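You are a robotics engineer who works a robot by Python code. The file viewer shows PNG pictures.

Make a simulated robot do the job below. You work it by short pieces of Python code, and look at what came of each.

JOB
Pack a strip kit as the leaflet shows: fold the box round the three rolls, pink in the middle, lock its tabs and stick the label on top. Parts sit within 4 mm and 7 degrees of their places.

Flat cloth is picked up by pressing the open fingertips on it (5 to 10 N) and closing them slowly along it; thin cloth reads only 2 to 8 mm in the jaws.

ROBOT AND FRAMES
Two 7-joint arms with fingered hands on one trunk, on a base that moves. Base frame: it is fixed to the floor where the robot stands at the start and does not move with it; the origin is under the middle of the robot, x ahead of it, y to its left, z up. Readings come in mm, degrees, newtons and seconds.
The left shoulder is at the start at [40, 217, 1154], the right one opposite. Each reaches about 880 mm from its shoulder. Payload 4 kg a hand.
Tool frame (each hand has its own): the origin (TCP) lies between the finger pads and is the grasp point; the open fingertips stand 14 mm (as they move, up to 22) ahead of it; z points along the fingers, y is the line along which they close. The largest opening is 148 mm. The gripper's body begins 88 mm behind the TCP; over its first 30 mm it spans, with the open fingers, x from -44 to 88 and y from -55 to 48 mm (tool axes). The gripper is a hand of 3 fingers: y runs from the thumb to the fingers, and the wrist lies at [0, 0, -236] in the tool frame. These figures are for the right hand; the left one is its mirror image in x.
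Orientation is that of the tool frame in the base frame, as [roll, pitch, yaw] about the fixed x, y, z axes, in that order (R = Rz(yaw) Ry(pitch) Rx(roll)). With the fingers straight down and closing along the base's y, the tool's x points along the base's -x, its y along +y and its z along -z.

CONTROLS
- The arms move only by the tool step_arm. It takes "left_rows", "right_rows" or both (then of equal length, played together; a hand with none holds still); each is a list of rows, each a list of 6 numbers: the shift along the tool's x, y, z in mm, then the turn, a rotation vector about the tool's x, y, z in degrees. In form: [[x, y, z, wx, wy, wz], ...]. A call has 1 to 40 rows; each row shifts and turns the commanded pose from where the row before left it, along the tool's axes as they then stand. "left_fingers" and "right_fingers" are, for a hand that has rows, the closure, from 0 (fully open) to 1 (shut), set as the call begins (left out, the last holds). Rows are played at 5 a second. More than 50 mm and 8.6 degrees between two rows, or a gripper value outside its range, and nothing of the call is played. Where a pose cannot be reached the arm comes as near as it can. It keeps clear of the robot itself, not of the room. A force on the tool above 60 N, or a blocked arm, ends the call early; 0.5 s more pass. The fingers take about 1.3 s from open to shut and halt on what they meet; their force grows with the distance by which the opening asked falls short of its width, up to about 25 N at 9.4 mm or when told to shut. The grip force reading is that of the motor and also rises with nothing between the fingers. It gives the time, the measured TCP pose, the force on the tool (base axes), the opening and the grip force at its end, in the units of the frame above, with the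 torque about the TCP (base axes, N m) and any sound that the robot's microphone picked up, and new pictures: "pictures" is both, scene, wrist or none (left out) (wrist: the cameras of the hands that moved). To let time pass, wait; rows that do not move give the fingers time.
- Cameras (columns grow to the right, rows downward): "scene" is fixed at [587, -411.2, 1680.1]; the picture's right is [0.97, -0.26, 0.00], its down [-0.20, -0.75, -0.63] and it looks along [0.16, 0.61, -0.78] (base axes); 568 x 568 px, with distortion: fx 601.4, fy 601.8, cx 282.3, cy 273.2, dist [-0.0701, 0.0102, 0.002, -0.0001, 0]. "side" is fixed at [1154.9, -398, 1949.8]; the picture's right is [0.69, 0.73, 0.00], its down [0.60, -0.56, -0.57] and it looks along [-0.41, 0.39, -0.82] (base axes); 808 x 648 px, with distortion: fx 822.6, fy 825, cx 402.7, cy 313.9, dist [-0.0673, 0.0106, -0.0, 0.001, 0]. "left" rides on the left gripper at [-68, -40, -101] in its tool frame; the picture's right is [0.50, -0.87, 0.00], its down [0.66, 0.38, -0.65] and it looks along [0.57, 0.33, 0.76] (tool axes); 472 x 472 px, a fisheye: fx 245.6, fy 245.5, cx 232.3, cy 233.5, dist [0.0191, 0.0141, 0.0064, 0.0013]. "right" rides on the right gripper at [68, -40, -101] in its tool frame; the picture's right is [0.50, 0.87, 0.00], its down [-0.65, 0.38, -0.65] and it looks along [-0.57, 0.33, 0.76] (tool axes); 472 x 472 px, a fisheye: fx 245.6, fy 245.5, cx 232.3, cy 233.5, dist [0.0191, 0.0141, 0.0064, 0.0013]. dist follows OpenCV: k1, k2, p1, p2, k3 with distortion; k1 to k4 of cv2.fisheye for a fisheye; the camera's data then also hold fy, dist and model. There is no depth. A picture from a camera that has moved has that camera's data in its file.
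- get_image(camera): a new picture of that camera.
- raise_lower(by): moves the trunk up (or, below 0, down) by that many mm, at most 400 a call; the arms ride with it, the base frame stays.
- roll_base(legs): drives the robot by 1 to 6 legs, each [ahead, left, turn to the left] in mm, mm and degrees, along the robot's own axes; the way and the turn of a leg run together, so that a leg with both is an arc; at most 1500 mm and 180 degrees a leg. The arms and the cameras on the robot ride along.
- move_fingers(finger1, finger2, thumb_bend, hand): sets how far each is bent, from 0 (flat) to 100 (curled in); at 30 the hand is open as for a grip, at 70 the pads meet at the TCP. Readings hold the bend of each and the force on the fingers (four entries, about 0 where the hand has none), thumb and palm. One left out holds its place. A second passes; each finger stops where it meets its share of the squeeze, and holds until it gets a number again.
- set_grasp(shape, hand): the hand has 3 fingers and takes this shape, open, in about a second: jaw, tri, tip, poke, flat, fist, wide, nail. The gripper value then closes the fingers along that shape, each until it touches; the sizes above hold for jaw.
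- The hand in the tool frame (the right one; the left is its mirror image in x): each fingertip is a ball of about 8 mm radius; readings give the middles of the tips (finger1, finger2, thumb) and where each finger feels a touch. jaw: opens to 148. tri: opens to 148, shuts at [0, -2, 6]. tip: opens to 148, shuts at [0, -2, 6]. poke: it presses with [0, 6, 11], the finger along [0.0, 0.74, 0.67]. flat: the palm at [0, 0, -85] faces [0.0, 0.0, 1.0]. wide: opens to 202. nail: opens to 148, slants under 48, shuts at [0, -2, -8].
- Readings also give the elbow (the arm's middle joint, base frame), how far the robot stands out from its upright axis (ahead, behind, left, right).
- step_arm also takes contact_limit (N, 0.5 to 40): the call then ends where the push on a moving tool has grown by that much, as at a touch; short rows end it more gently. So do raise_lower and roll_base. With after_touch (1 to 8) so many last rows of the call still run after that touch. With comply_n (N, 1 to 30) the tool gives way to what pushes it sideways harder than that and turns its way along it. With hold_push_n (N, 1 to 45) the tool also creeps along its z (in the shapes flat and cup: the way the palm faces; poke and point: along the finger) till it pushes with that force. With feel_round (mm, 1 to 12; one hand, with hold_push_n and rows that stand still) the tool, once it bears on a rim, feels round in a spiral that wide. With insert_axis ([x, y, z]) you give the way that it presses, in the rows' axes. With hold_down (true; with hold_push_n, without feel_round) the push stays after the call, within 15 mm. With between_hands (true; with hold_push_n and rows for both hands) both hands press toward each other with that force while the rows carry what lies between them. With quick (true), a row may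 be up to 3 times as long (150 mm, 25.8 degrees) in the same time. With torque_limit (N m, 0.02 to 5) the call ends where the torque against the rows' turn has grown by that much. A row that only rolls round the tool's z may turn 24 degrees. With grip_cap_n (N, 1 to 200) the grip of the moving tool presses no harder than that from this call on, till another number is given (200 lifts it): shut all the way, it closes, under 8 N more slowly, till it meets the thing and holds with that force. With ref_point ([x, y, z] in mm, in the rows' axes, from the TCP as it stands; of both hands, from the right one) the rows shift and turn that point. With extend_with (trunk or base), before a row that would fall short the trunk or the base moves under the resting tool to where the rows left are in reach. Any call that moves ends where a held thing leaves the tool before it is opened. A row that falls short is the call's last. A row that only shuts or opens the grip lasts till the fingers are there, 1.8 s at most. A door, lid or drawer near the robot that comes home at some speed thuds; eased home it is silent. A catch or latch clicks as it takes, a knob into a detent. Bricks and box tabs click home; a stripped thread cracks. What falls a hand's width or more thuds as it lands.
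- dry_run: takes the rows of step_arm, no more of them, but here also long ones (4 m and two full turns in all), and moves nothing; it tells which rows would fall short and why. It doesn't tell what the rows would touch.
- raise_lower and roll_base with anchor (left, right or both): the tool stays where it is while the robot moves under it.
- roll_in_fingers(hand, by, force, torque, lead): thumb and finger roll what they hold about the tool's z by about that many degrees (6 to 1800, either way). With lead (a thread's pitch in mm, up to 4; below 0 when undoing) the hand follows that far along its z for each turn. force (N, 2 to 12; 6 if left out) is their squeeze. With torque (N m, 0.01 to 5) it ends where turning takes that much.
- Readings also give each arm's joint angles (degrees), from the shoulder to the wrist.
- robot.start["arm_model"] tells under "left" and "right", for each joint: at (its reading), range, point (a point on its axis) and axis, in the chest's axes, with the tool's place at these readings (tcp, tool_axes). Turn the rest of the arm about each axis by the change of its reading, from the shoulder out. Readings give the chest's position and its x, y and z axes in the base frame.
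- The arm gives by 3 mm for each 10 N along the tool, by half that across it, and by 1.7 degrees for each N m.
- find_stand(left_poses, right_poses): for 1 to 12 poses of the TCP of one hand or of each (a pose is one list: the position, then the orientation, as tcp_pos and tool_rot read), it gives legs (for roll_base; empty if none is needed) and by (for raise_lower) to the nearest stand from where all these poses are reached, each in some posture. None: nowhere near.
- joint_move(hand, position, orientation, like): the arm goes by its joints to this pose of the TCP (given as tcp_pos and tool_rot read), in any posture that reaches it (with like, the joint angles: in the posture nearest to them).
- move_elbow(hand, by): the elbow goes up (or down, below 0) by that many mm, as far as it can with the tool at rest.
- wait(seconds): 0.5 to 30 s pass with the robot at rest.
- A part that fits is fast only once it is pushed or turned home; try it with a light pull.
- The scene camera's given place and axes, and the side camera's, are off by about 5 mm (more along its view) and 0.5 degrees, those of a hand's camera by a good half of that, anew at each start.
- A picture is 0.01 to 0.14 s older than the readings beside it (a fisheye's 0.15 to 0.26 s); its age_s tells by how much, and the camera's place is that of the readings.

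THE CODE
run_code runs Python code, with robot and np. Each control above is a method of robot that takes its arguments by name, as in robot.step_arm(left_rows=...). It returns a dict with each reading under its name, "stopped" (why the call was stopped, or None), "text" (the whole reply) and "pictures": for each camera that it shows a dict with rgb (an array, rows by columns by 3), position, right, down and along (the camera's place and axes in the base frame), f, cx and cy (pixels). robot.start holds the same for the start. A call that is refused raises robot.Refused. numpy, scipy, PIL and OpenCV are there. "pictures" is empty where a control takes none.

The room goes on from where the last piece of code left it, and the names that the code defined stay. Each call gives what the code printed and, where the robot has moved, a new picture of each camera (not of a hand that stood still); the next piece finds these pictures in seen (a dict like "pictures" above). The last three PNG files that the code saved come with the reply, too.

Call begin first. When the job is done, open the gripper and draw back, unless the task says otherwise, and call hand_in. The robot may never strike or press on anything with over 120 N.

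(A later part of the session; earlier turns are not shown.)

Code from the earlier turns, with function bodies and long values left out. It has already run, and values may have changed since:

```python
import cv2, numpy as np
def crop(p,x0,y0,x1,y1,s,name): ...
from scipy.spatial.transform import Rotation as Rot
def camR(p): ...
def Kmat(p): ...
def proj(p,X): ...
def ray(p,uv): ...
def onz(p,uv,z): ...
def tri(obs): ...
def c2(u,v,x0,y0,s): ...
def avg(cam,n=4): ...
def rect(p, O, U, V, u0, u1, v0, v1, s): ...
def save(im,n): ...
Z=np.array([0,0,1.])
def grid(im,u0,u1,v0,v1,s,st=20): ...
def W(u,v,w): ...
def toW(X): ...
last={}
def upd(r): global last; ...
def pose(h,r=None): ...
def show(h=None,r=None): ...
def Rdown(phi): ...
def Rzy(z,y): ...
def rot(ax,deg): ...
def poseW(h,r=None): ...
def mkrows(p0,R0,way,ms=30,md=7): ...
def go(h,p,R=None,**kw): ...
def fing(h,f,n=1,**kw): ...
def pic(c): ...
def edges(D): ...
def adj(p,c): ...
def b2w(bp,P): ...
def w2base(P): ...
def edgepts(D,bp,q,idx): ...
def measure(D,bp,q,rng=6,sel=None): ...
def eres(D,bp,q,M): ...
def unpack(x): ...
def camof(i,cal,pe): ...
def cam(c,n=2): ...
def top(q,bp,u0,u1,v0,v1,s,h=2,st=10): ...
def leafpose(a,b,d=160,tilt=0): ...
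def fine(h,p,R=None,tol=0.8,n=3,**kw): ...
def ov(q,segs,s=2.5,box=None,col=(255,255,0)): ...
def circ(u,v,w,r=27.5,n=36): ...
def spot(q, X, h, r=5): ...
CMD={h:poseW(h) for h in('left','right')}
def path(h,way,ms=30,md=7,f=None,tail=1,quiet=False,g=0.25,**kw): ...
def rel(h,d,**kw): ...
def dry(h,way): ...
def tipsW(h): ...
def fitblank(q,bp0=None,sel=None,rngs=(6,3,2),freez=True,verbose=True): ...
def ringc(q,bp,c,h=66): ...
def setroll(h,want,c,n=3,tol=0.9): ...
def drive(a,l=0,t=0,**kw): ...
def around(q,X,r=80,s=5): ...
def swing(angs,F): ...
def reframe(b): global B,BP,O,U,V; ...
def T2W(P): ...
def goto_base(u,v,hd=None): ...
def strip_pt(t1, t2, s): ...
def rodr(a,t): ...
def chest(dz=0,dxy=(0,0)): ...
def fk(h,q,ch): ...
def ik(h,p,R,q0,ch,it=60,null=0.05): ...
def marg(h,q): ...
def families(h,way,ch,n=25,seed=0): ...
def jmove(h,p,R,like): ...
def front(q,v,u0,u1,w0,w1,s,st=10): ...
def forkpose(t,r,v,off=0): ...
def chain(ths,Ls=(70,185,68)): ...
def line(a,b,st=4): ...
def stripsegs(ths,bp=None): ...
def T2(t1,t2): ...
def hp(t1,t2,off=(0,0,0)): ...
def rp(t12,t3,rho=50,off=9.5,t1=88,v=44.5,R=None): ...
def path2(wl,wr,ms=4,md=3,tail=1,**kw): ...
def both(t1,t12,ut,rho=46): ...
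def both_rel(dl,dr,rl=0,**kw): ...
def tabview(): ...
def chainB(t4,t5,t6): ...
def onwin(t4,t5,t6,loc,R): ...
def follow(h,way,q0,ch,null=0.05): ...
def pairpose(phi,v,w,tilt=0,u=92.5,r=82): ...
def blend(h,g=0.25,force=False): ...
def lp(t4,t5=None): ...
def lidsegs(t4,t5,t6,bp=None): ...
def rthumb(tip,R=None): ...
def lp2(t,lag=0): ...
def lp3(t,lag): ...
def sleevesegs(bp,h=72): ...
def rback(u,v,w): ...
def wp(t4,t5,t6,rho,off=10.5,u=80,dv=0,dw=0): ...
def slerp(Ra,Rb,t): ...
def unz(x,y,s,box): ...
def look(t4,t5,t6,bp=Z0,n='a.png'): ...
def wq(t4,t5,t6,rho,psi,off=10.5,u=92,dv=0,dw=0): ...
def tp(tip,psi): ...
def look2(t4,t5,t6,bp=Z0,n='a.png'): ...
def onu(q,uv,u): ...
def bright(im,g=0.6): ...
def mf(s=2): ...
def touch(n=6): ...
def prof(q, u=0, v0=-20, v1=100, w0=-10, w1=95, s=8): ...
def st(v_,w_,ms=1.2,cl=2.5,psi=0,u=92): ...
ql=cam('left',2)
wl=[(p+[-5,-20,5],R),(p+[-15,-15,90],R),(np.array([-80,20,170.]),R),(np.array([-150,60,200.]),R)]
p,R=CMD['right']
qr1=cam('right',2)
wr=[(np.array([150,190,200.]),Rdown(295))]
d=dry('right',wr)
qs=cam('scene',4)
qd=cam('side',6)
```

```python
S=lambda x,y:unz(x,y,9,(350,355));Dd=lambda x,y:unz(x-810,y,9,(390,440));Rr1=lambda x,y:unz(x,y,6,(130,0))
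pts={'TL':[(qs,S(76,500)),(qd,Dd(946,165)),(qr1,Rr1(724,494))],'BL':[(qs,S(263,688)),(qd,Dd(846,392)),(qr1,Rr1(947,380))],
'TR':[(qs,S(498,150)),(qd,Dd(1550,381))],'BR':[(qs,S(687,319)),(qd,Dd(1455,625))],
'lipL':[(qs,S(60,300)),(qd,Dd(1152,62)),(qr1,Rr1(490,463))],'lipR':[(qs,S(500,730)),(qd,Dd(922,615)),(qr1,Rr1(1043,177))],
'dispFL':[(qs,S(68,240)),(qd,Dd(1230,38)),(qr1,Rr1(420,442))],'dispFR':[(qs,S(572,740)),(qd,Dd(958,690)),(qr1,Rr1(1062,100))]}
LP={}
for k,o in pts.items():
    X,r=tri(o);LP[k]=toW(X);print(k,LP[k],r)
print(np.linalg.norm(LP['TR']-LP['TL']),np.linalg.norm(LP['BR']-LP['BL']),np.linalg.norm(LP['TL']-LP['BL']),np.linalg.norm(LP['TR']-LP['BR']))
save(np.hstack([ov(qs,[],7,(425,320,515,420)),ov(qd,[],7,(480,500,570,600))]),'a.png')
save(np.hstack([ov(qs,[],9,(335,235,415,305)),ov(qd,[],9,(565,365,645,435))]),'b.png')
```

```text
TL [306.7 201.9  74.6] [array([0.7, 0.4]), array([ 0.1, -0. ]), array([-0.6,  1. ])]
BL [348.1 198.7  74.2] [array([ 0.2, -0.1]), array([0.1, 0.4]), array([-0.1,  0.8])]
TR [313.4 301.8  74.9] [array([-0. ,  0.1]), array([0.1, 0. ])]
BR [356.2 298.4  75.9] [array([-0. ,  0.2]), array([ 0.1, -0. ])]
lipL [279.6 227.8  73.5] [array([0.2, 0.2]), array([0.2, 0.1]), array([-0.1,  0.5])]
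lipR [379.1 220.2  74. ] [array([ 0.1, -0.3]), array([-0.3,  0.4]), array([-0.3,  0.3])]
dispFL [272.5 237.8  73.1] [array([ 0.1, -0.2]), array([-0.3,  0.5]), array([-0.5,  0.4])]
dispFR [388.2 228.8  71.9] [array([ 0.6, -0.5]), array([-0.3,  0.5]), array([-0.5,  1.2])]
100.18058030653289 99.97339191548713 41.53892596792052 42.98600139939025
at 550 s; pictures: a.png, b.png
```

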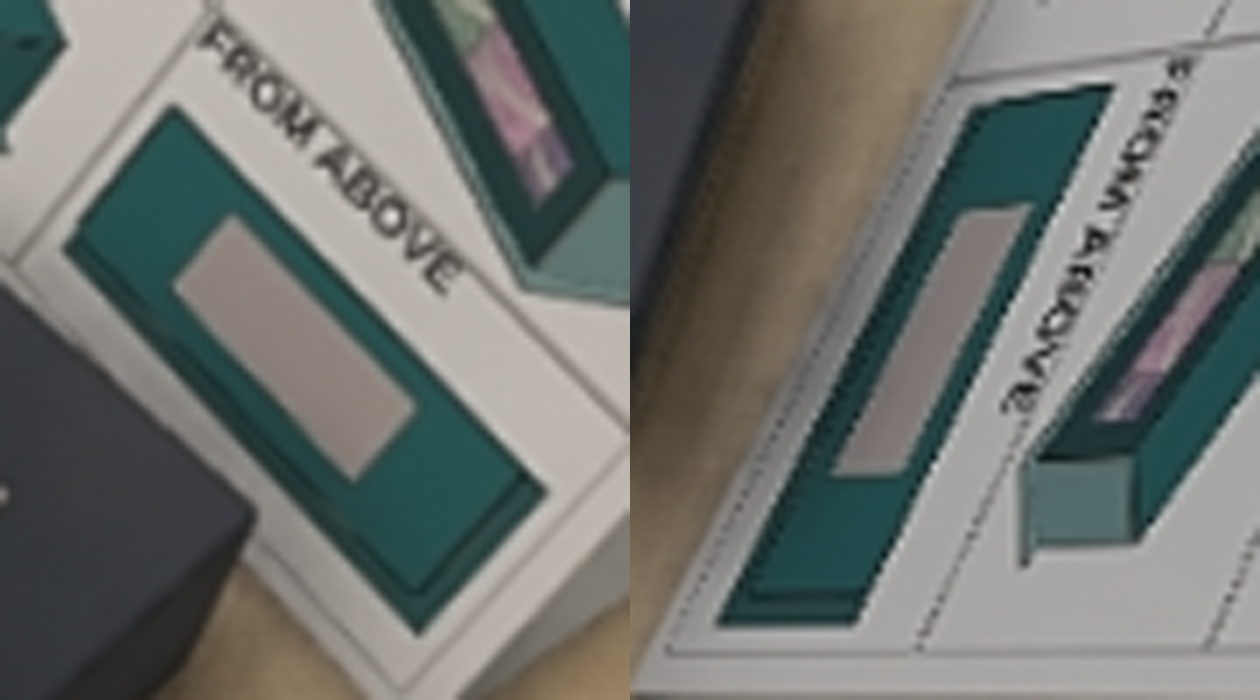

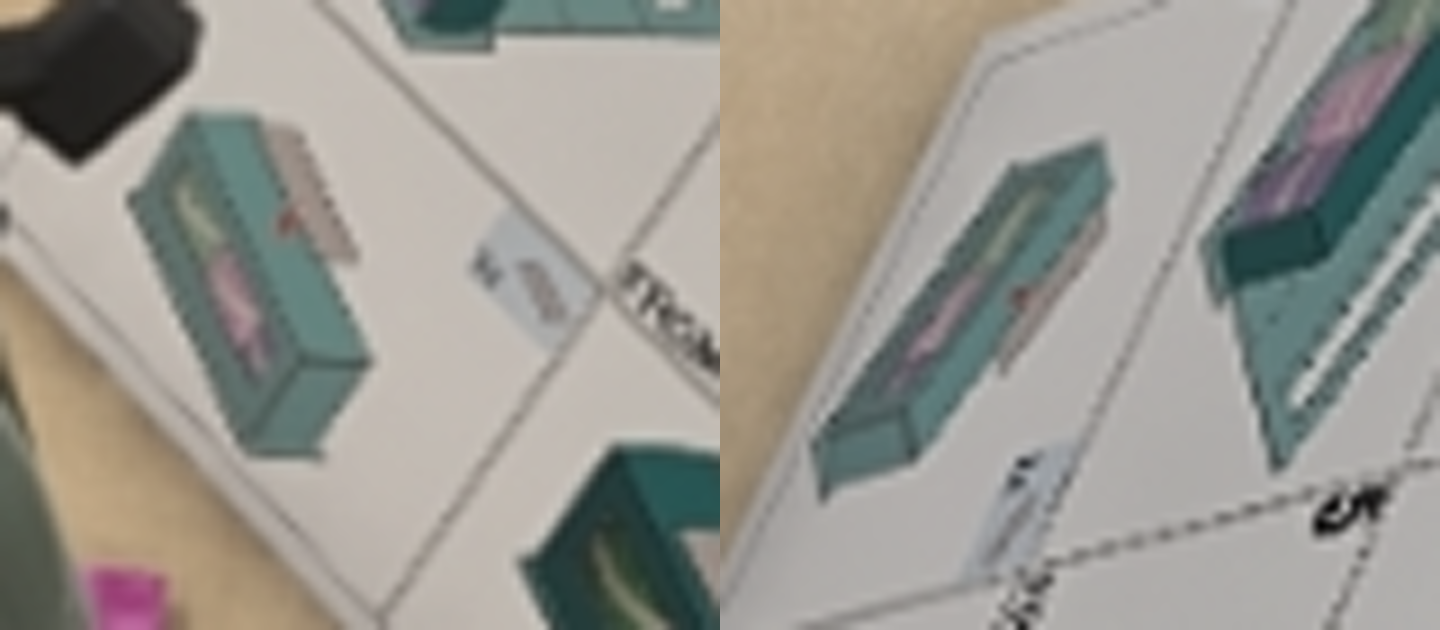

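```python
lc=np.mean([LP[k] for k in ('TL','BL','TR','BR')],0);le=(LP['TL']+LP['BL'])/2;la=(LP['TR']+LP['BR'])/2-le;la[2]=0;la/=np.linalg.norm(la)
print(lc,le,la,np.degrees(np.arctan2(la[1],la[0])))
Rp=Rzy(la,[0,0,-1])
pk=np.r_[le[:2],74.3]+la*9-Rp@np.array([0,-2.5,6])
Rl=Rzy([np.cos(np.radians(18)),0,-np.sin(np.radians(18))],[0,0,-1])
seq=[(pk-la*70+[0,0,60],Rp),(pk-la*50,Rp),(pk,Rp),(pk-la*20+[0,0,70],Rp),(np.array([230,120,170.]),rot(Z,-25)@Rp),(np.array([130,80,170.]),rot(Z,-55)@Rp),(np.array([46,60,160.]),rot(Z,-86)@Rp),(np.array([46,60,107.]),Rl),(np.array([0,60,125.]),Rl)]
ch=chest()
for m,Q in families('left',seq,ch,40)[:4]: print(round(m,1));print(np.round(Q))
print(last['left_joint angles'],last['right_joint angles'])
```

```text
[331.1 250.2  74.9] [327.4 200.3  74.4] [0.1 1.  0. ] 85.77548006707521
13.7
[[  24.   -8.  -65.   92.  -40.  -83.  -86.]
 [  26.   -8.  -68.   78.  -45.  -79.  -73.]
 [  32.   -9.  -68.   68.  -42.  -76.  -69.]
 [  33.   -8.  -66.   85.  -33.  -83.  -81.]
 [  35.   25.  -71.  122.  -19.  -66.  -91.]
 [  30.   52.  -59.  121.  -47.   -3.  -80.]
 [  28.   50.  -38.   93.  -54.   72. -112.]
 [  34.   54.  -47.   97.  -67.   66. -100.]
 [  33.   59.  -45.   95.  -65.   72. -105.]]
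10.7
[[  49.   -4.  -95.   92.   -1. -118.  -50.]
 [  45.   -5.  -95.   78.  -11. -106.  -48.]
 [  47.   -7.  -92.   68.  -15.  -95.  -49.]
 [  47.   -4.  -85.   85.  -12. -102.  -62.]
 [  52.   27.  -93.  122.  -15.  -82.  -68.]
 [  54.   56.  -91.  121.  -76.  -23.  -34.]
 [  80.   56. -122.   93. -140.  -67.   59.]
 [  90.   54. -134.   97. -150.  -50.   58.]
 [  94.   59. -135.   95. -153.  -58.   65.]]
6.0
[[ 26.  -7. -67.  92.  93.  86.  47.]
 [ 27.  -7. -70.  78.  91.  82.  62.]
 [ 34.  -9. -70.  68.  96.  77.  69.]
 [ 33.  -8. -67.  85.  99.  84.  51.]
 [ 36.  25. -73. 122. 124.  67.  54.]
 [ 31.  53. -60. 121. 124.   3. 106.]
 [ 22.  44. -24.  93. 158. -80. 120.]
 [ 25.  47. -31.  97. 141. -77. 127.]
 [ 24.  51. -27.  95. 148. -83. 127.]]
[121.3, 60.7, -123.8, 112.2, 130.1, -94.9, -62.2] [102.6, -4.7, -107.8, 53.8, -99.2, 99.6, -3.5]
at 550 s; pictures: none, as the robot has not moved
```

```python
print(toW(qs['position']),toW(qd['position']))
wr=[(np.array([330,140,250.]),Rdown(280)),(np.array([520,170,200.]),Rdown(245))]
d=dry('right',wr);print(d)
if d.startswith('every'): path('right',wr,ms=25)
qs=cam('scene',6);qd=cam('side',6)
bp=np.array([0,15,-2.,0])
a=top(qs,bp,-20,215,-10,100,6,h=75.8);b=top(qd,bp,-20,215,-10,100,6,h=75.8)
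save(np.vstack([a,b]),'a.png')
```

```text
[ 512.4 -157.6  882.6] [ 776.4  344.5 1148. ]
every row is in reach
t 553.9 stopped None
right W [517.7 169.5 198.3] z [-0.002, 0.001, -1.0] y [-0.419, -0.908, -0.0] F [-0.6 -0.6  0.8] w 147.1 gf 0.1 ff [0.0, 0.1, 0.1, 0.1, 0.0, 0.0]
at 554 s; pictures: scene, right, side, a.png
```

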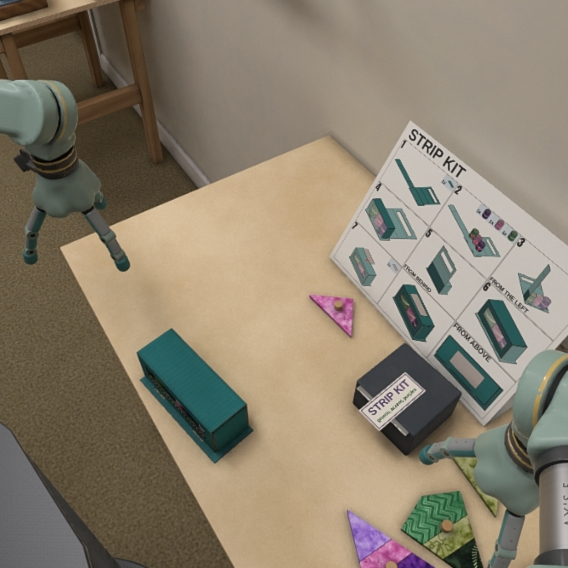

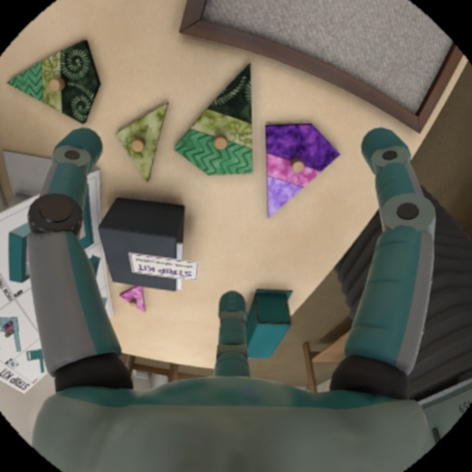

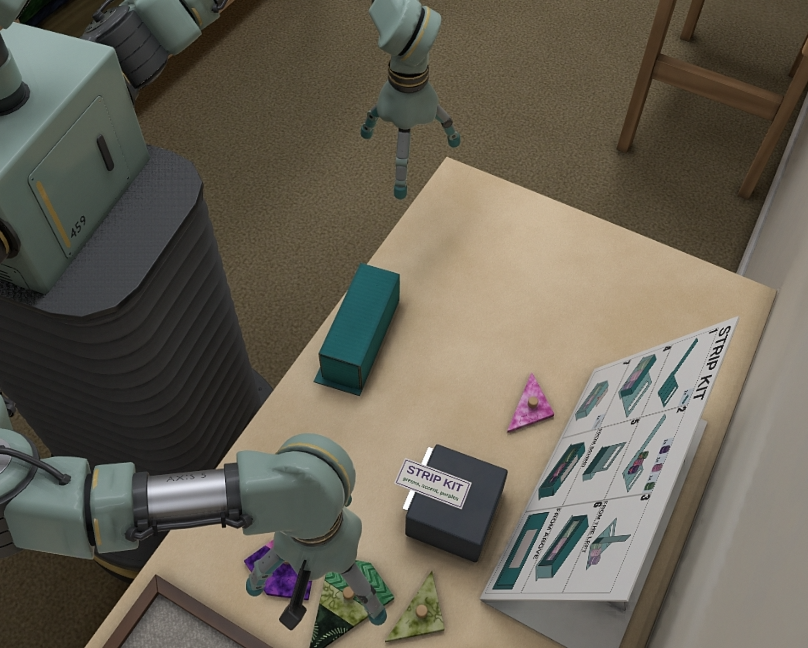

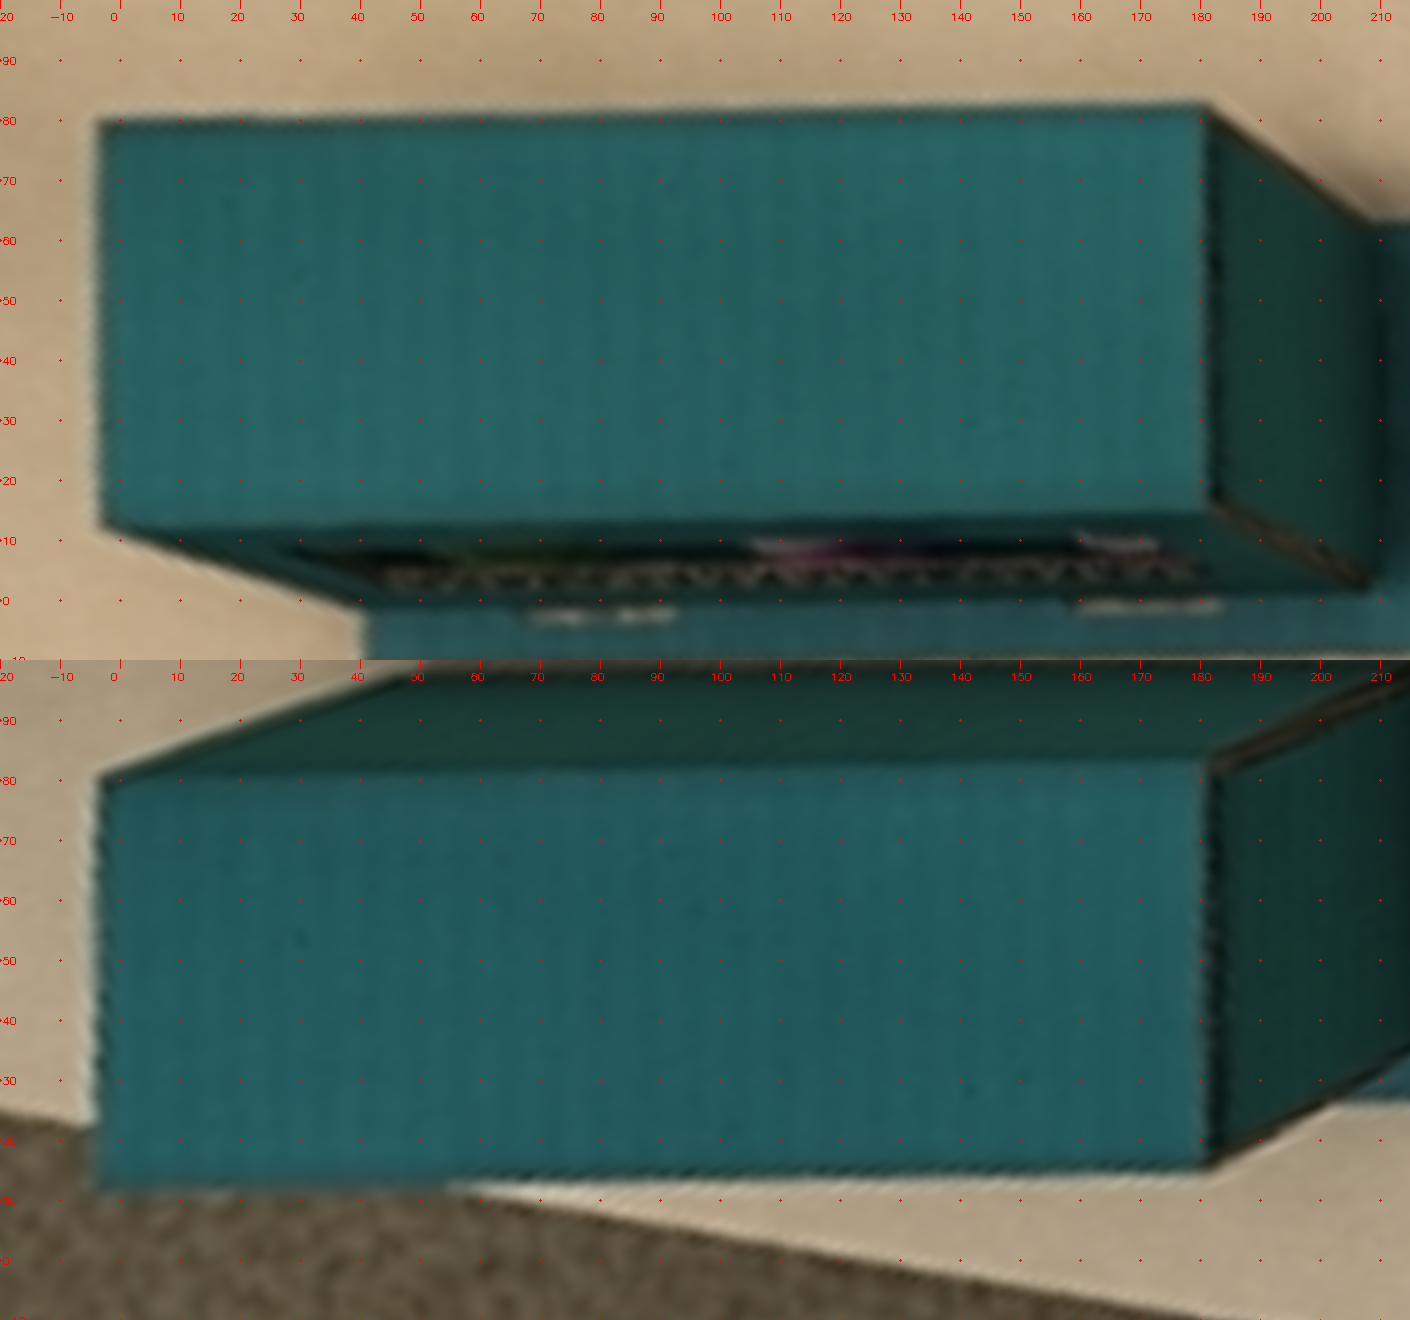

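```python
LB={k:W(*v) for k,v in LP.items()}
c=b2w(bp,[88.6,47.5,0])[0];ang=-2+0.88
o=c-rot(Z,ang)@np.array([92.5,44.5,0]);print(c,o)
reframe([o[0],o[1],ang])
LP={k:toW(v) for k,v in LB.items()}
le=(LP['TL']+LP['BL'])/2;la=(LP['TR']+LP['BR'])/2-le;la[2]=0;la/=np.linalg.norm(la)
Rp=Rzy(la,[0,0,-1]);print(le,np.degrees(np.arctan2(la[1],la[0])))
pk=np.r_[le[:2],74.3]+la*9-Rp@np.array([0,-2.5,6])
p0,R0=CMD['left']
print(p0,last['left_joint angles'])
wl=[(np.array([-130,130,240.]),slerp(R0,Rp,.15)),(np.array([-60,190,240.]),slerp(R0,Rp,.45)),(np.array([40,200,230.]),slerp(R0,Rp,.75)),(np.array([150,180,215.]),Rp),(np.array([300,130,190.]),Rp)]
tail=[(pk-la*60+[0,0,40],Rp),(pk-la*50,Rp),(pk,Rp)]
print(dry('left',wl+tail))
m,Q=follow('left',wl+tail,last['left_joint angles'],chest());print(m);print(np.round(Q))
for q in Q: print(np.round(toW(fk('left',q,chest())[2][3])),np.round(toW(fk('left',q,chest())[2][5])))
```

```text
[90.2 59.4  0. ] [-3.1 16.7  0. ]
[326.9 190.   74.4] 86.89548006707524
[-147.6   40.2  199.9] [121.2, 60.8, -123.8, 112.1, 130.1, -94.9, -62.5]
every row is in reach
16.59744080923695
[[ 109.   55. -104.  103.  120. -101.  -64.]
 [  97.   50.  -95.  116.   83.  -97.  -54.]
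 [  82.   38.  -95.  125.   47. -111.  -41.]
 [  66.   24.  -97.  118.   12. -116.  -47.]
 [  51.    0.  -89.  103.    2. -121.  -57.]
 [  44.   -3.  -90.   87.  -12. -108.  -56.]
 [  39.   -4.  -88.   79.  -21.  -99.  -55.]
 [  42.   -6.  -85.   69.  -24.  -89.  -56.]]
[-151. -812. -336.] [-244. -549. -331.]
[-170. -773. -375.] [-171. -494. -383.]
[-180. -703. -453.] [ -80. -444. -482.]
[-150. -629. -550.] [  -9. -390. -585.]
[ -51. -512. -633.] [ 106. -282. -610.]
[  -8. -509. -669.] [ 114. -259. -688.]
[  12. -513. -685.] [ 106. -254. -728.]
[   6. -495. -669.] [  63. -228. -728.]
at 554 s; pictures: scene, side
```

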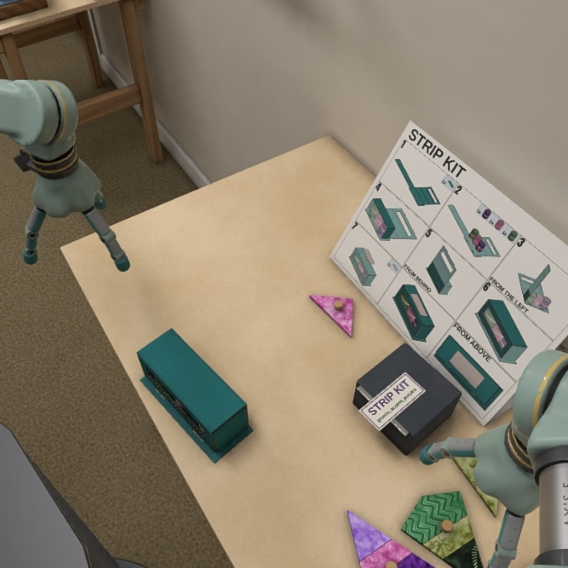

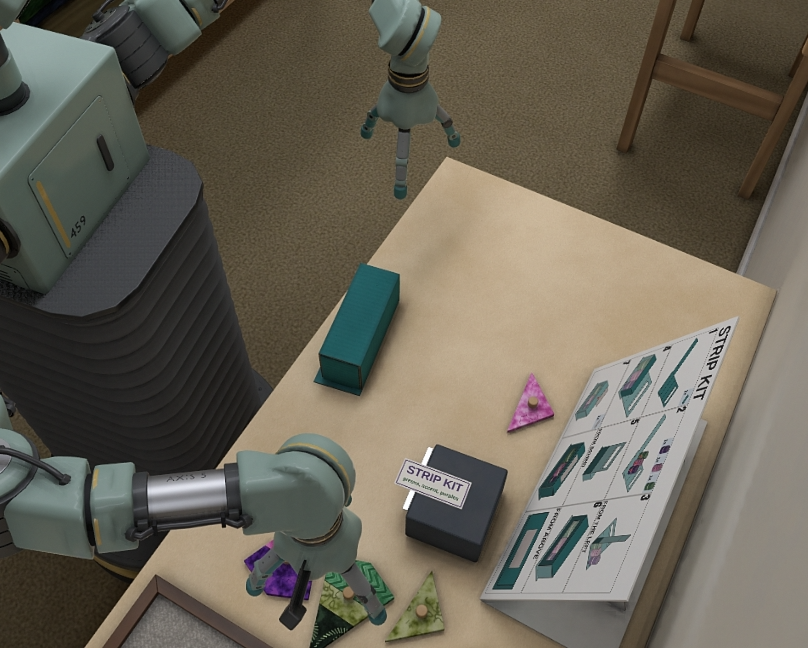

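```python
for q in Q[-4:]: print(np.round(fk('left',q,chest())[2][3]),np.round(fk('left',q,chest())[2][5]))
c5,s5=np.cos(np.radians(5)),np.sin(np.radians(5))
Rp=Rzy(la*c5+[0,0,-s5],[0,0,-1])
wl[-2]=(wl[-2][0],Rp);wl[-1]=(np.array([310,120,170.]),Rp)
d=dry('left',wl);print(d)
if d.startswith('every'):
    path('left',wl,ms=25,md=5,f=0.7)
    for f in (0.8,0.86,0.9,0.94,1.0,0.88):
        fing('left',f,4,grip_cap_n=6);print(f,last['left_grip_width'],last['left_fingertips'],last['left_bend'],last['left_finger forces'][:3])
    print(last['left_joint angles'],toW(last['left_elbow']))
```

```text
[ 10. -76. 167.] [ 287. -105.  190.]
[  33. -113.  131.] [ 311. -102.  112.]
[  39. -132.  115.] [312. -92.  72.]
[  52. -119.  131.] [314. -42.  72.]
every row is in reach
t 561.0 stopped None
left W [311.5 121.6 168.6] z [0.051, 0.995, -0.091] y [-0.01, -0.09, -0.996] F [ 1.1 -0.6 -1.2] w 46.0 gf 0.2 ff [0.0, 0.0, 0.0, 0.0, 0.0, 0.0]
0.8 29.0 [[-18.8, 10.9, 5.9], [18.5, 10.9, 6.2], [0.5, -22.6, 6.2]] [62.0, 62.0, 62.0] [0.1, 0.0, 0.1]
0.86 21.3 [[-16.5, 8.8, 6.7], [14.9, 9.4, 5.9], [0.7, -18.8, 5.8]] [65.0, 65.0, 64.0] [0.0, 0.0, 0.0]
0.9 15.2 [[-12.3, 7.0, 5.1], [10.8, 7.0, 4.8], [-0.4, -15.1, 5.5]] [67.0, 67.0, 66.0] [0.1, 0.0, 0.0]
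0.94 8.6 [[-10.1, 7.4, 5.8], [9.5, 6.0, 5.7], [1.1, -12.3, 5.1]] [68.0, 68.0, 67.0] [0.0, 0.0, 0.0]
1.0 0.0 [[-5.6, 2.7, 7.0], [5.5, 4.2, 5.7], [0.5, -7.1, 6.8]] [70.0, 70.0, 70.0] [0.0, 0.0, 0.0]
0.88 18.2 [[-13.6, 7.9, 6.7], [14.5, 8.4, 6.7], [-0.3, -17.2, 6.1]] [65.0, 65.0, 65.0] [0.0, 0.1, 0.0]
[71.6, -5.7, -111.8, 102.5, 46.0, -144.9, -15.1] [ 46.5 -23.1 271.9]
at 571 s; pictures: scene, left, side
```

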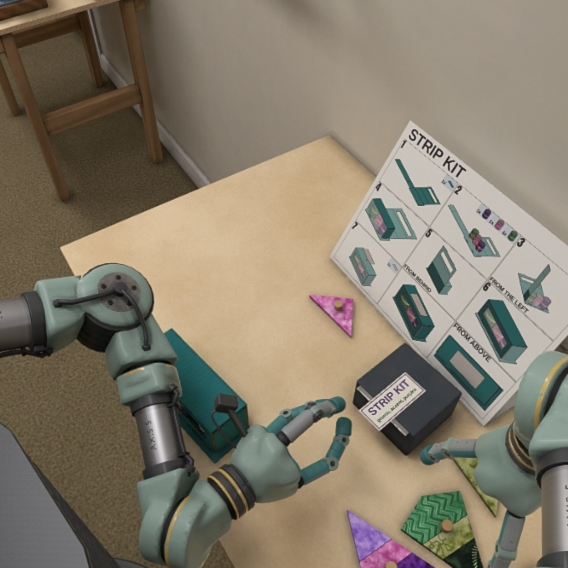

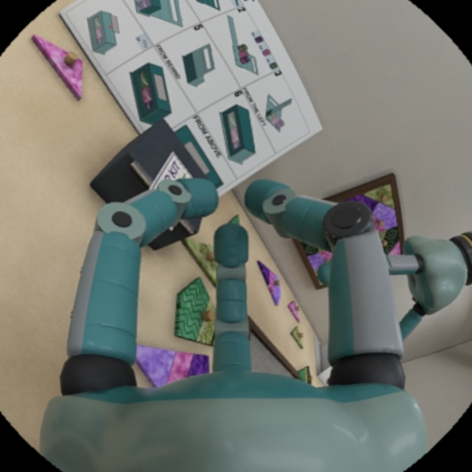

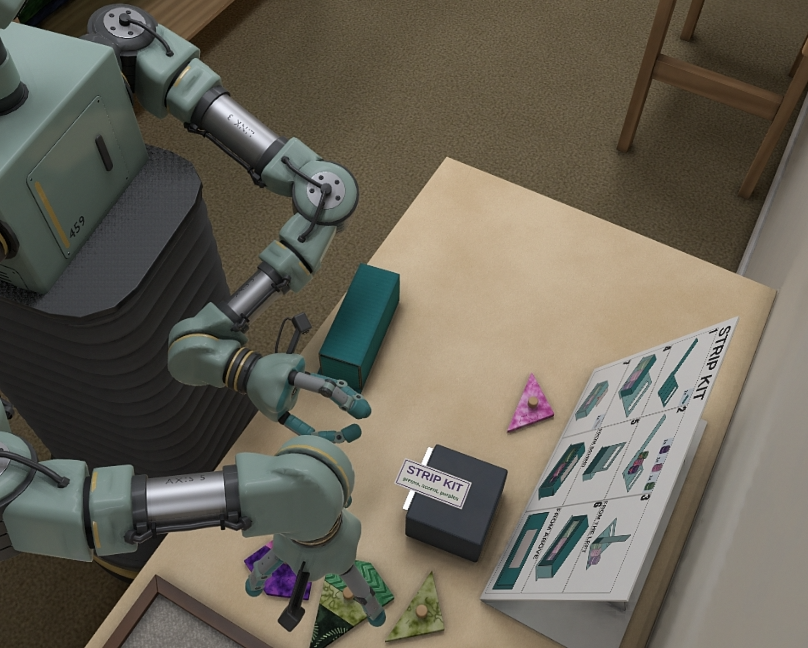

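```python
def pkp(d,y,wl_=74.3): return np.r_[le[:2],wl_]+la*d-Rp@np.array([0,y,6])
def armclear():
    q=last['left_joint angles'];P_=fk('left',q,chest())[2];e,w_=P_[3],P_[5]
    ts=np.linspace(0,1,30)[:,None];X=e+(w_-e)*ts
    d=np.linalg.norm(X-np.clip(X,[0,0,0],[196,80,76]),axis=1);print('elbow',np.round(e),'wrist',np.round(w_),'axis-to-box',round(d.min()),q)
armclear()
go('left',pkp(-45,-4.5)+[0,0,35],Rp,ms=12,contact_limit=3);armclear()
go('left',pkp(-25,-4.5),Rp,ms=6,contact_limit=3);armclear()
ql=cam('left',2);qs=cam('scene',3);qd=cam('side',3)
lsegs=[line(LP[a]*[1,1,0]+[0,0,74.6],LP[b]*[1,1,0]+[0,0,74.6]) for a,b in (('TL','TR'),('TR','BR'),('BR','BL'),('BL','TL'))]+[line(LP['lipL'],LP['lipR'])]
save(np.hstack([ov(ql,lsegs,5,(150,110,330,290)),ov(qd,[],7.5,(350,420,470,540))]),'a.png')
```

```text
elbow [ 52. -24. 273.] wrist [ 302. -118.  192.] axis-to-box 168 [71.6, -5.7, -111.8, 102.5, 46.0, -144.9, -15.1]
t 573.7 stopped None
left W [325.1 138.8 104.2] z [0.052, 0.995, -0.082] y [-0.004, -0.082, -0.997] F [ 0.4 -0.5  0.3] w 18.2 gf 0.0 ff [0.0, 0.1, 0.0, 0.1, 0.1, 0.1]
elbow [ 78. -35. 261.] wrist [314. -99. 125.] axis-to-box 128 [70.3, -10.5, -121.7, 88.7, 39.8, -131.9, -12.7]
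t 575.7 stopped None
left W [323.  160.8  67.9] z [0.052, 0.995, -0.082] y [-0.004, -0.082, -0.997] F [0.1 0.3 0.9] w 18.2 gf 0.0 ff [0.0, 0.0, 0.1, 0.0, 0.0, 0.0]
elbow [ 80. -46. 240.] wrist [314. -78.  91.] axis-to-box 101 [66.6, -10.9, -123.1, 79.6, 30.9, -121.2, -17.1]
at 576 s; pictures: scene, left, side, a.png
```

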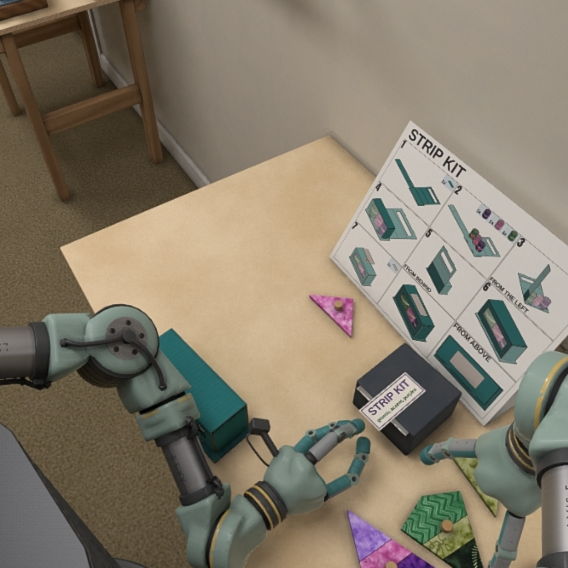

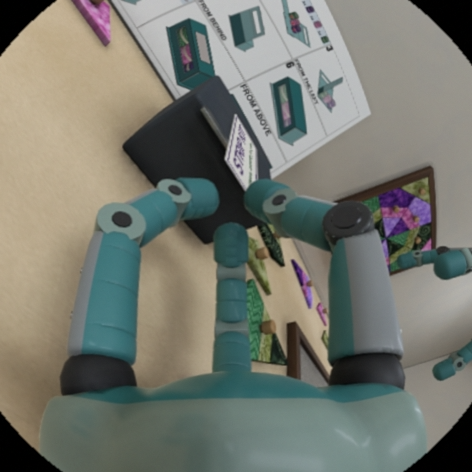

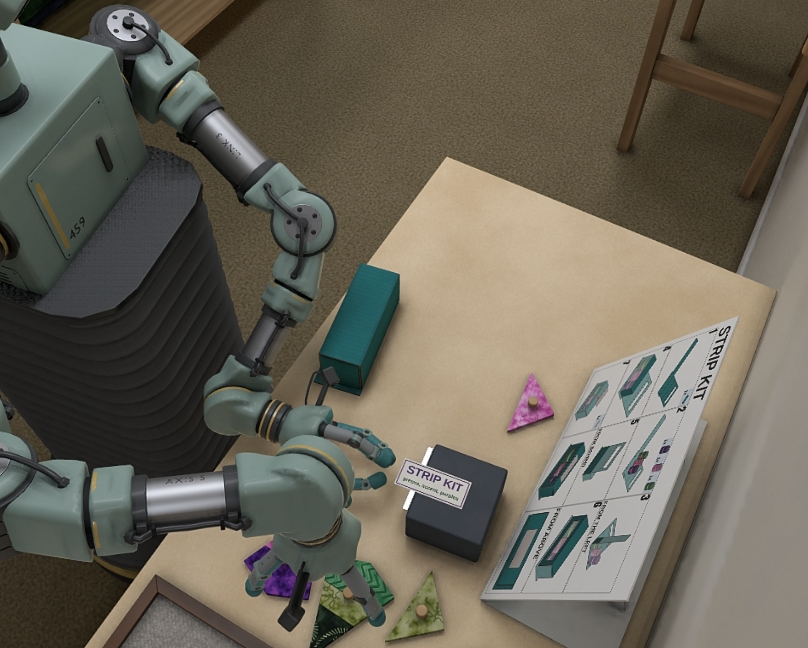

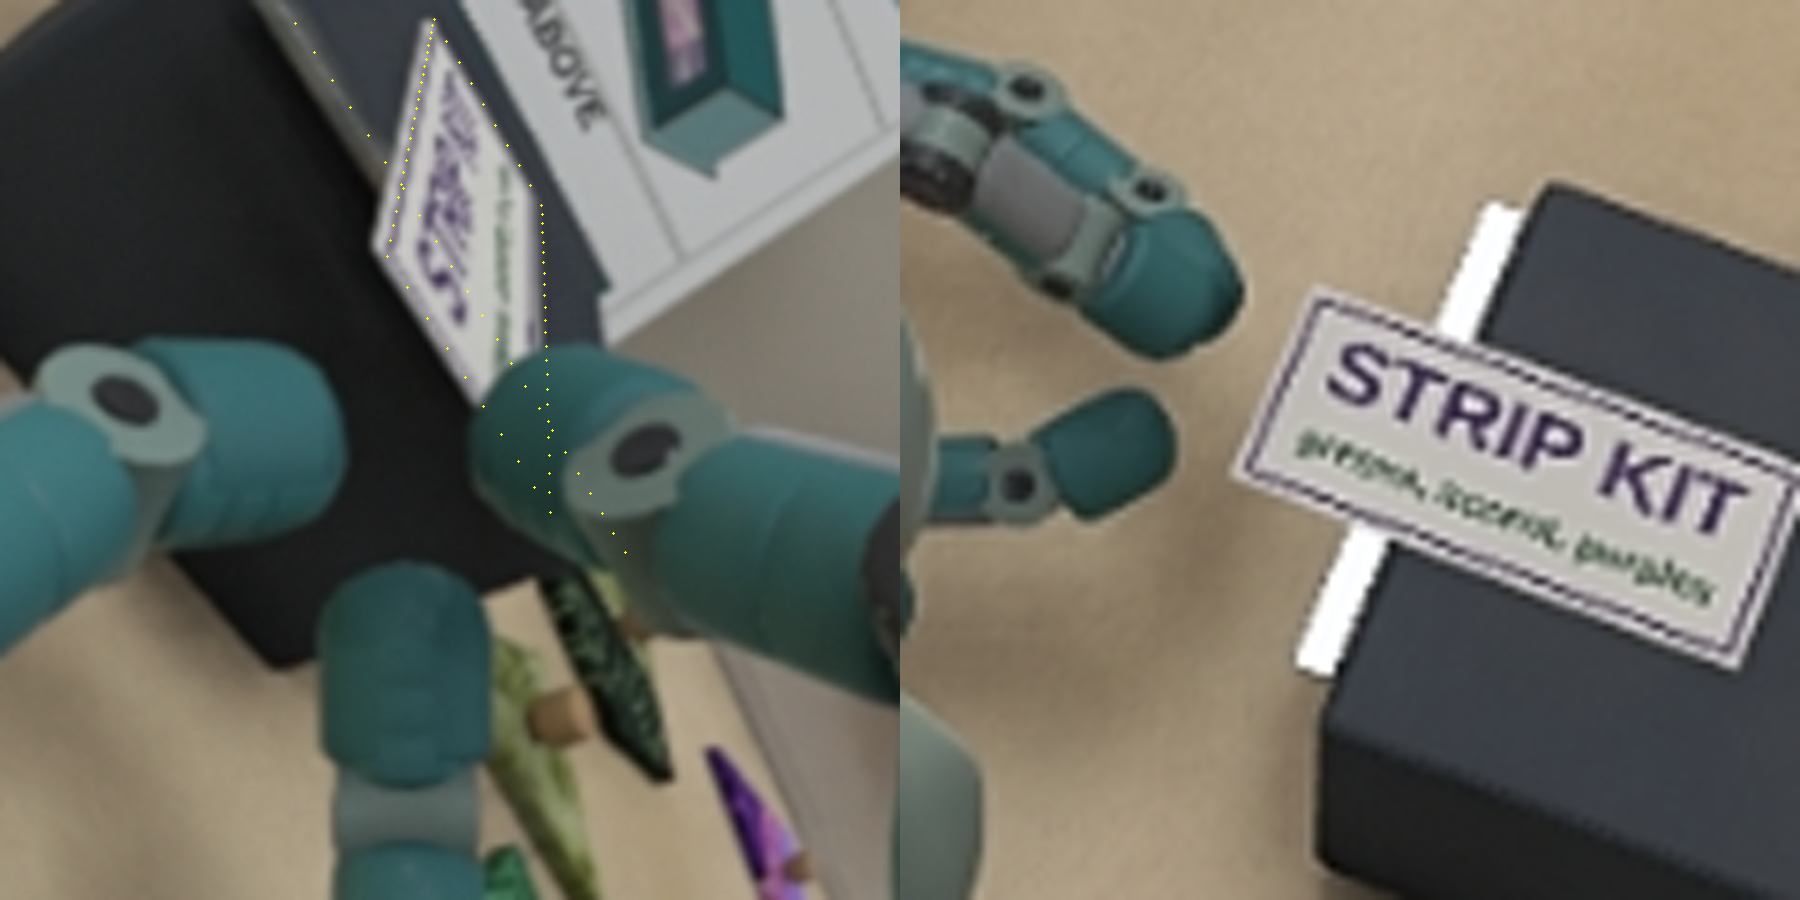

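```python
def mpose(h,n=3):
    P_=[];Rs=[]
    for i in range(n):
        upd(robot.wait(seconds=0.5));p,R=poseW(h);P_.append(p);Rs.append(R)
    return np.mean(P_,0),Rot.from_matrix(np.array(Rs)).mean().as_matrix()
def servo(h,p,R,n=2,ms=3,tol=0.7,**kw):
    for i in range(n):
        CMD[h]=mpose(h,1)
        if np.linalg.norm(CMD[h][0]-p)<tol and i>0: break
        r=go(h,p,R,ms=ms,g=0,quiet=True,**kw)
        if r['stopped']: break
    pm,Rm=mpose(h,1);print('err',np.round(pm-p,1),np.round(np.degrees(Rot.from_matrix(Rm@R.T).as_rotvec()),1),last[h+'_finger forces'][:3])
print(np.round(pkp(-25,-4.5),1),CMD['left'][0],mpose('left')[0])
servo('left',pkp(-14,-4.5),Rp,contact_limit=2)
ql=cam('left',2)
a=ov(ql,lsegs,5,(150,110,330,290))
p,R=poseW('left');print('edge in tool',R.T@(le-p))
save(a,'a.png')
```

```text
[325.2 158.7  70.3] [324.7 159.2  69.7] [323.  160.7  67.9]
err [-1.5 -0.6 -0.3] [ 0.2  0.1 -0.3] [0.0, 0.0, 0.0]
edge in tool [ 1.4 -6.1 20.6]
at 581 s; pictures: scene, left, side, a.png
```

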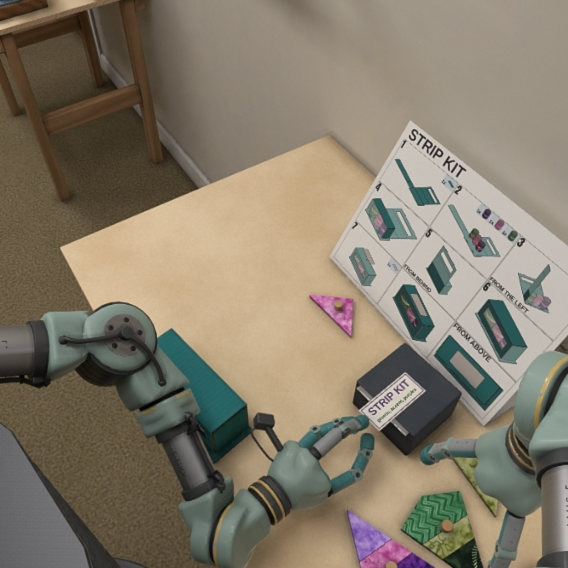

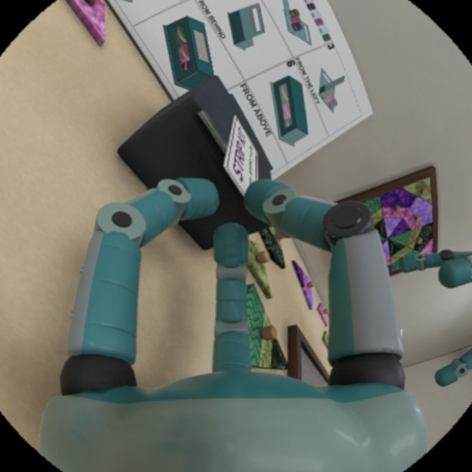

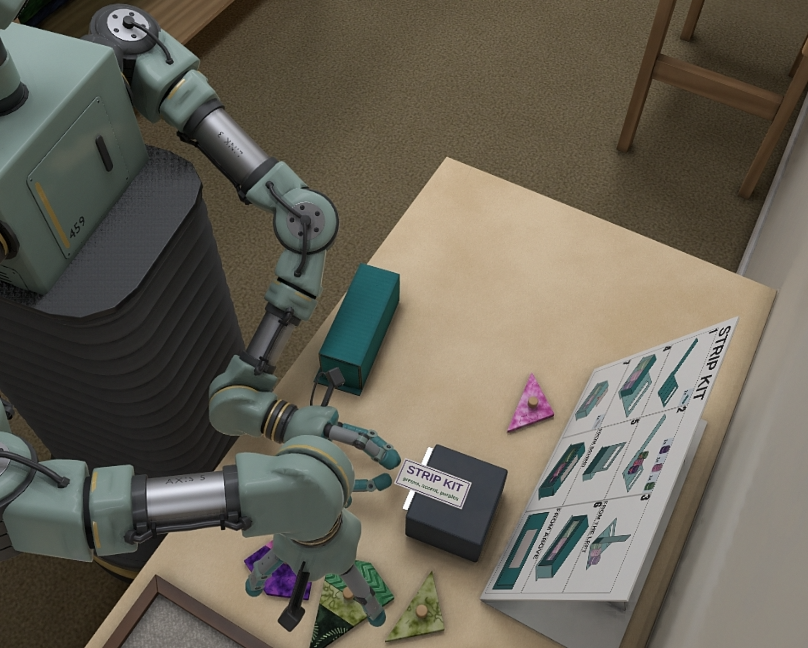

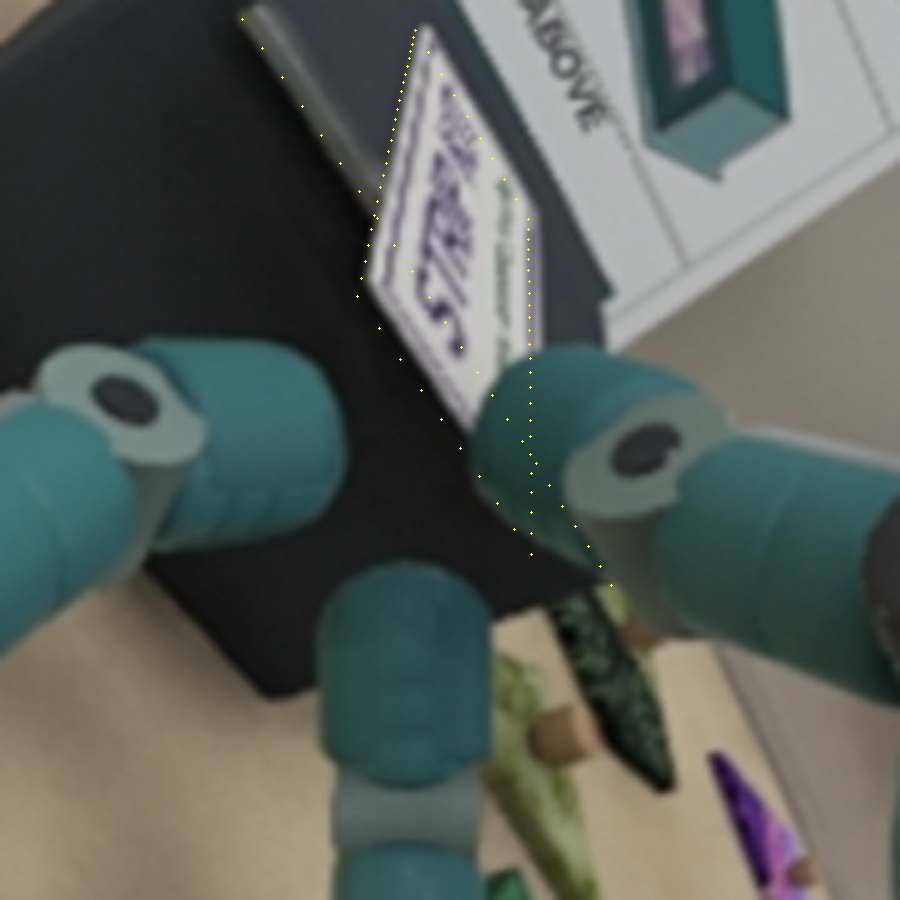

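```python
from scipy.optimize import least_squares
lb=np.cross([0,0,1.],la)  # towards text top (-u)
def lcorner(e): return {'TL':e+21*lb,'BL':e-21*lb,'TR':e+100*la+21*lb,'BR':e+100*la-21*lb}
def fitlab(q,obs,edge):
    def f(d):
        C=lcorner(np.r_[le[:2],74.6]+d);r=[proj(q,w2base(C[k]))[0]-np.array(uv) for k,uv in obs.items()]
        ln=proj(q,w2base(np.linspace(C['TL'],C['BL'],200)));r.append([np.min(np.linalg.norm(ln-np.array(edge),axis=1))])
        return np.concatenate(r)
    s=least_squares(f,np.zeros(3));return s.x,np.round(s.fun,1)
u5=lambda x,y:unz(x,y,5,(150,110))
d,r=fitlab(ql,{'TL':u5(367,277),'TR':u5(425,21),'BR':u5(539,210)},u5(470,428));print(d,r)
p,R=poseW('left');e_t=R.T@(np.r_[le[:2],74.6]+d-p);print('edge in tool',e_t)
# want edge at 10 mm behind the tip centres, label plane at y=-4.5 at the tips
tgt=np.array([0,-4.5,6.])-10*(R.T@la);dW=R@(e_t-tgt);print('move',dW)
CMD['left']=(p,R)
go('left',p+dW*[1,0,1]+[0,2,0]-dW[1]*la*[1,0,0],R,ms=2,g=0,contact_limit=1.5)
go('left',p+dW,R,ms=2.5,g=0,contact_limit=1.5)
ql=cam('left',2);qd=cam('side',3)
save(np.hstack([ov(ql,[],5,(150,110,330,290)),ov(qd,[],7.5,(350,420,470,540))]),'a.png')
```

```text
[-1.8 -1.8  3. ] [ 0.5  0.3  0.  -0.2 -0.6 -0.5  0.2]
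edge in tool [-0.3 -9.1 18.5]
move [ 1.  22.8  3.6]
t 581.9 stopped None
left W [325.2 169.3  73.6] z [0.059, 0.995, -0.084] y [-0.007, -0.083, -0.996] F [-0.1 -0.3 -0.2] w 18.2 gf 0.0 ff [0.0, 0.1, 0.1, 0.0, 0.1, 0.0]
t 584.1 stopped None
left W [326.1 192.3  73.6] z [0.059, 0.995, -0.084] y [-0.007, -0.083, -0.996] F [0.1 0.  0.3] w 18.2 gf 0.1 ff [0.0, 0.0, 0.0, 0.0, 0.1, 0.0]
at 584 s; pictures: scene, left, side, a.png
```

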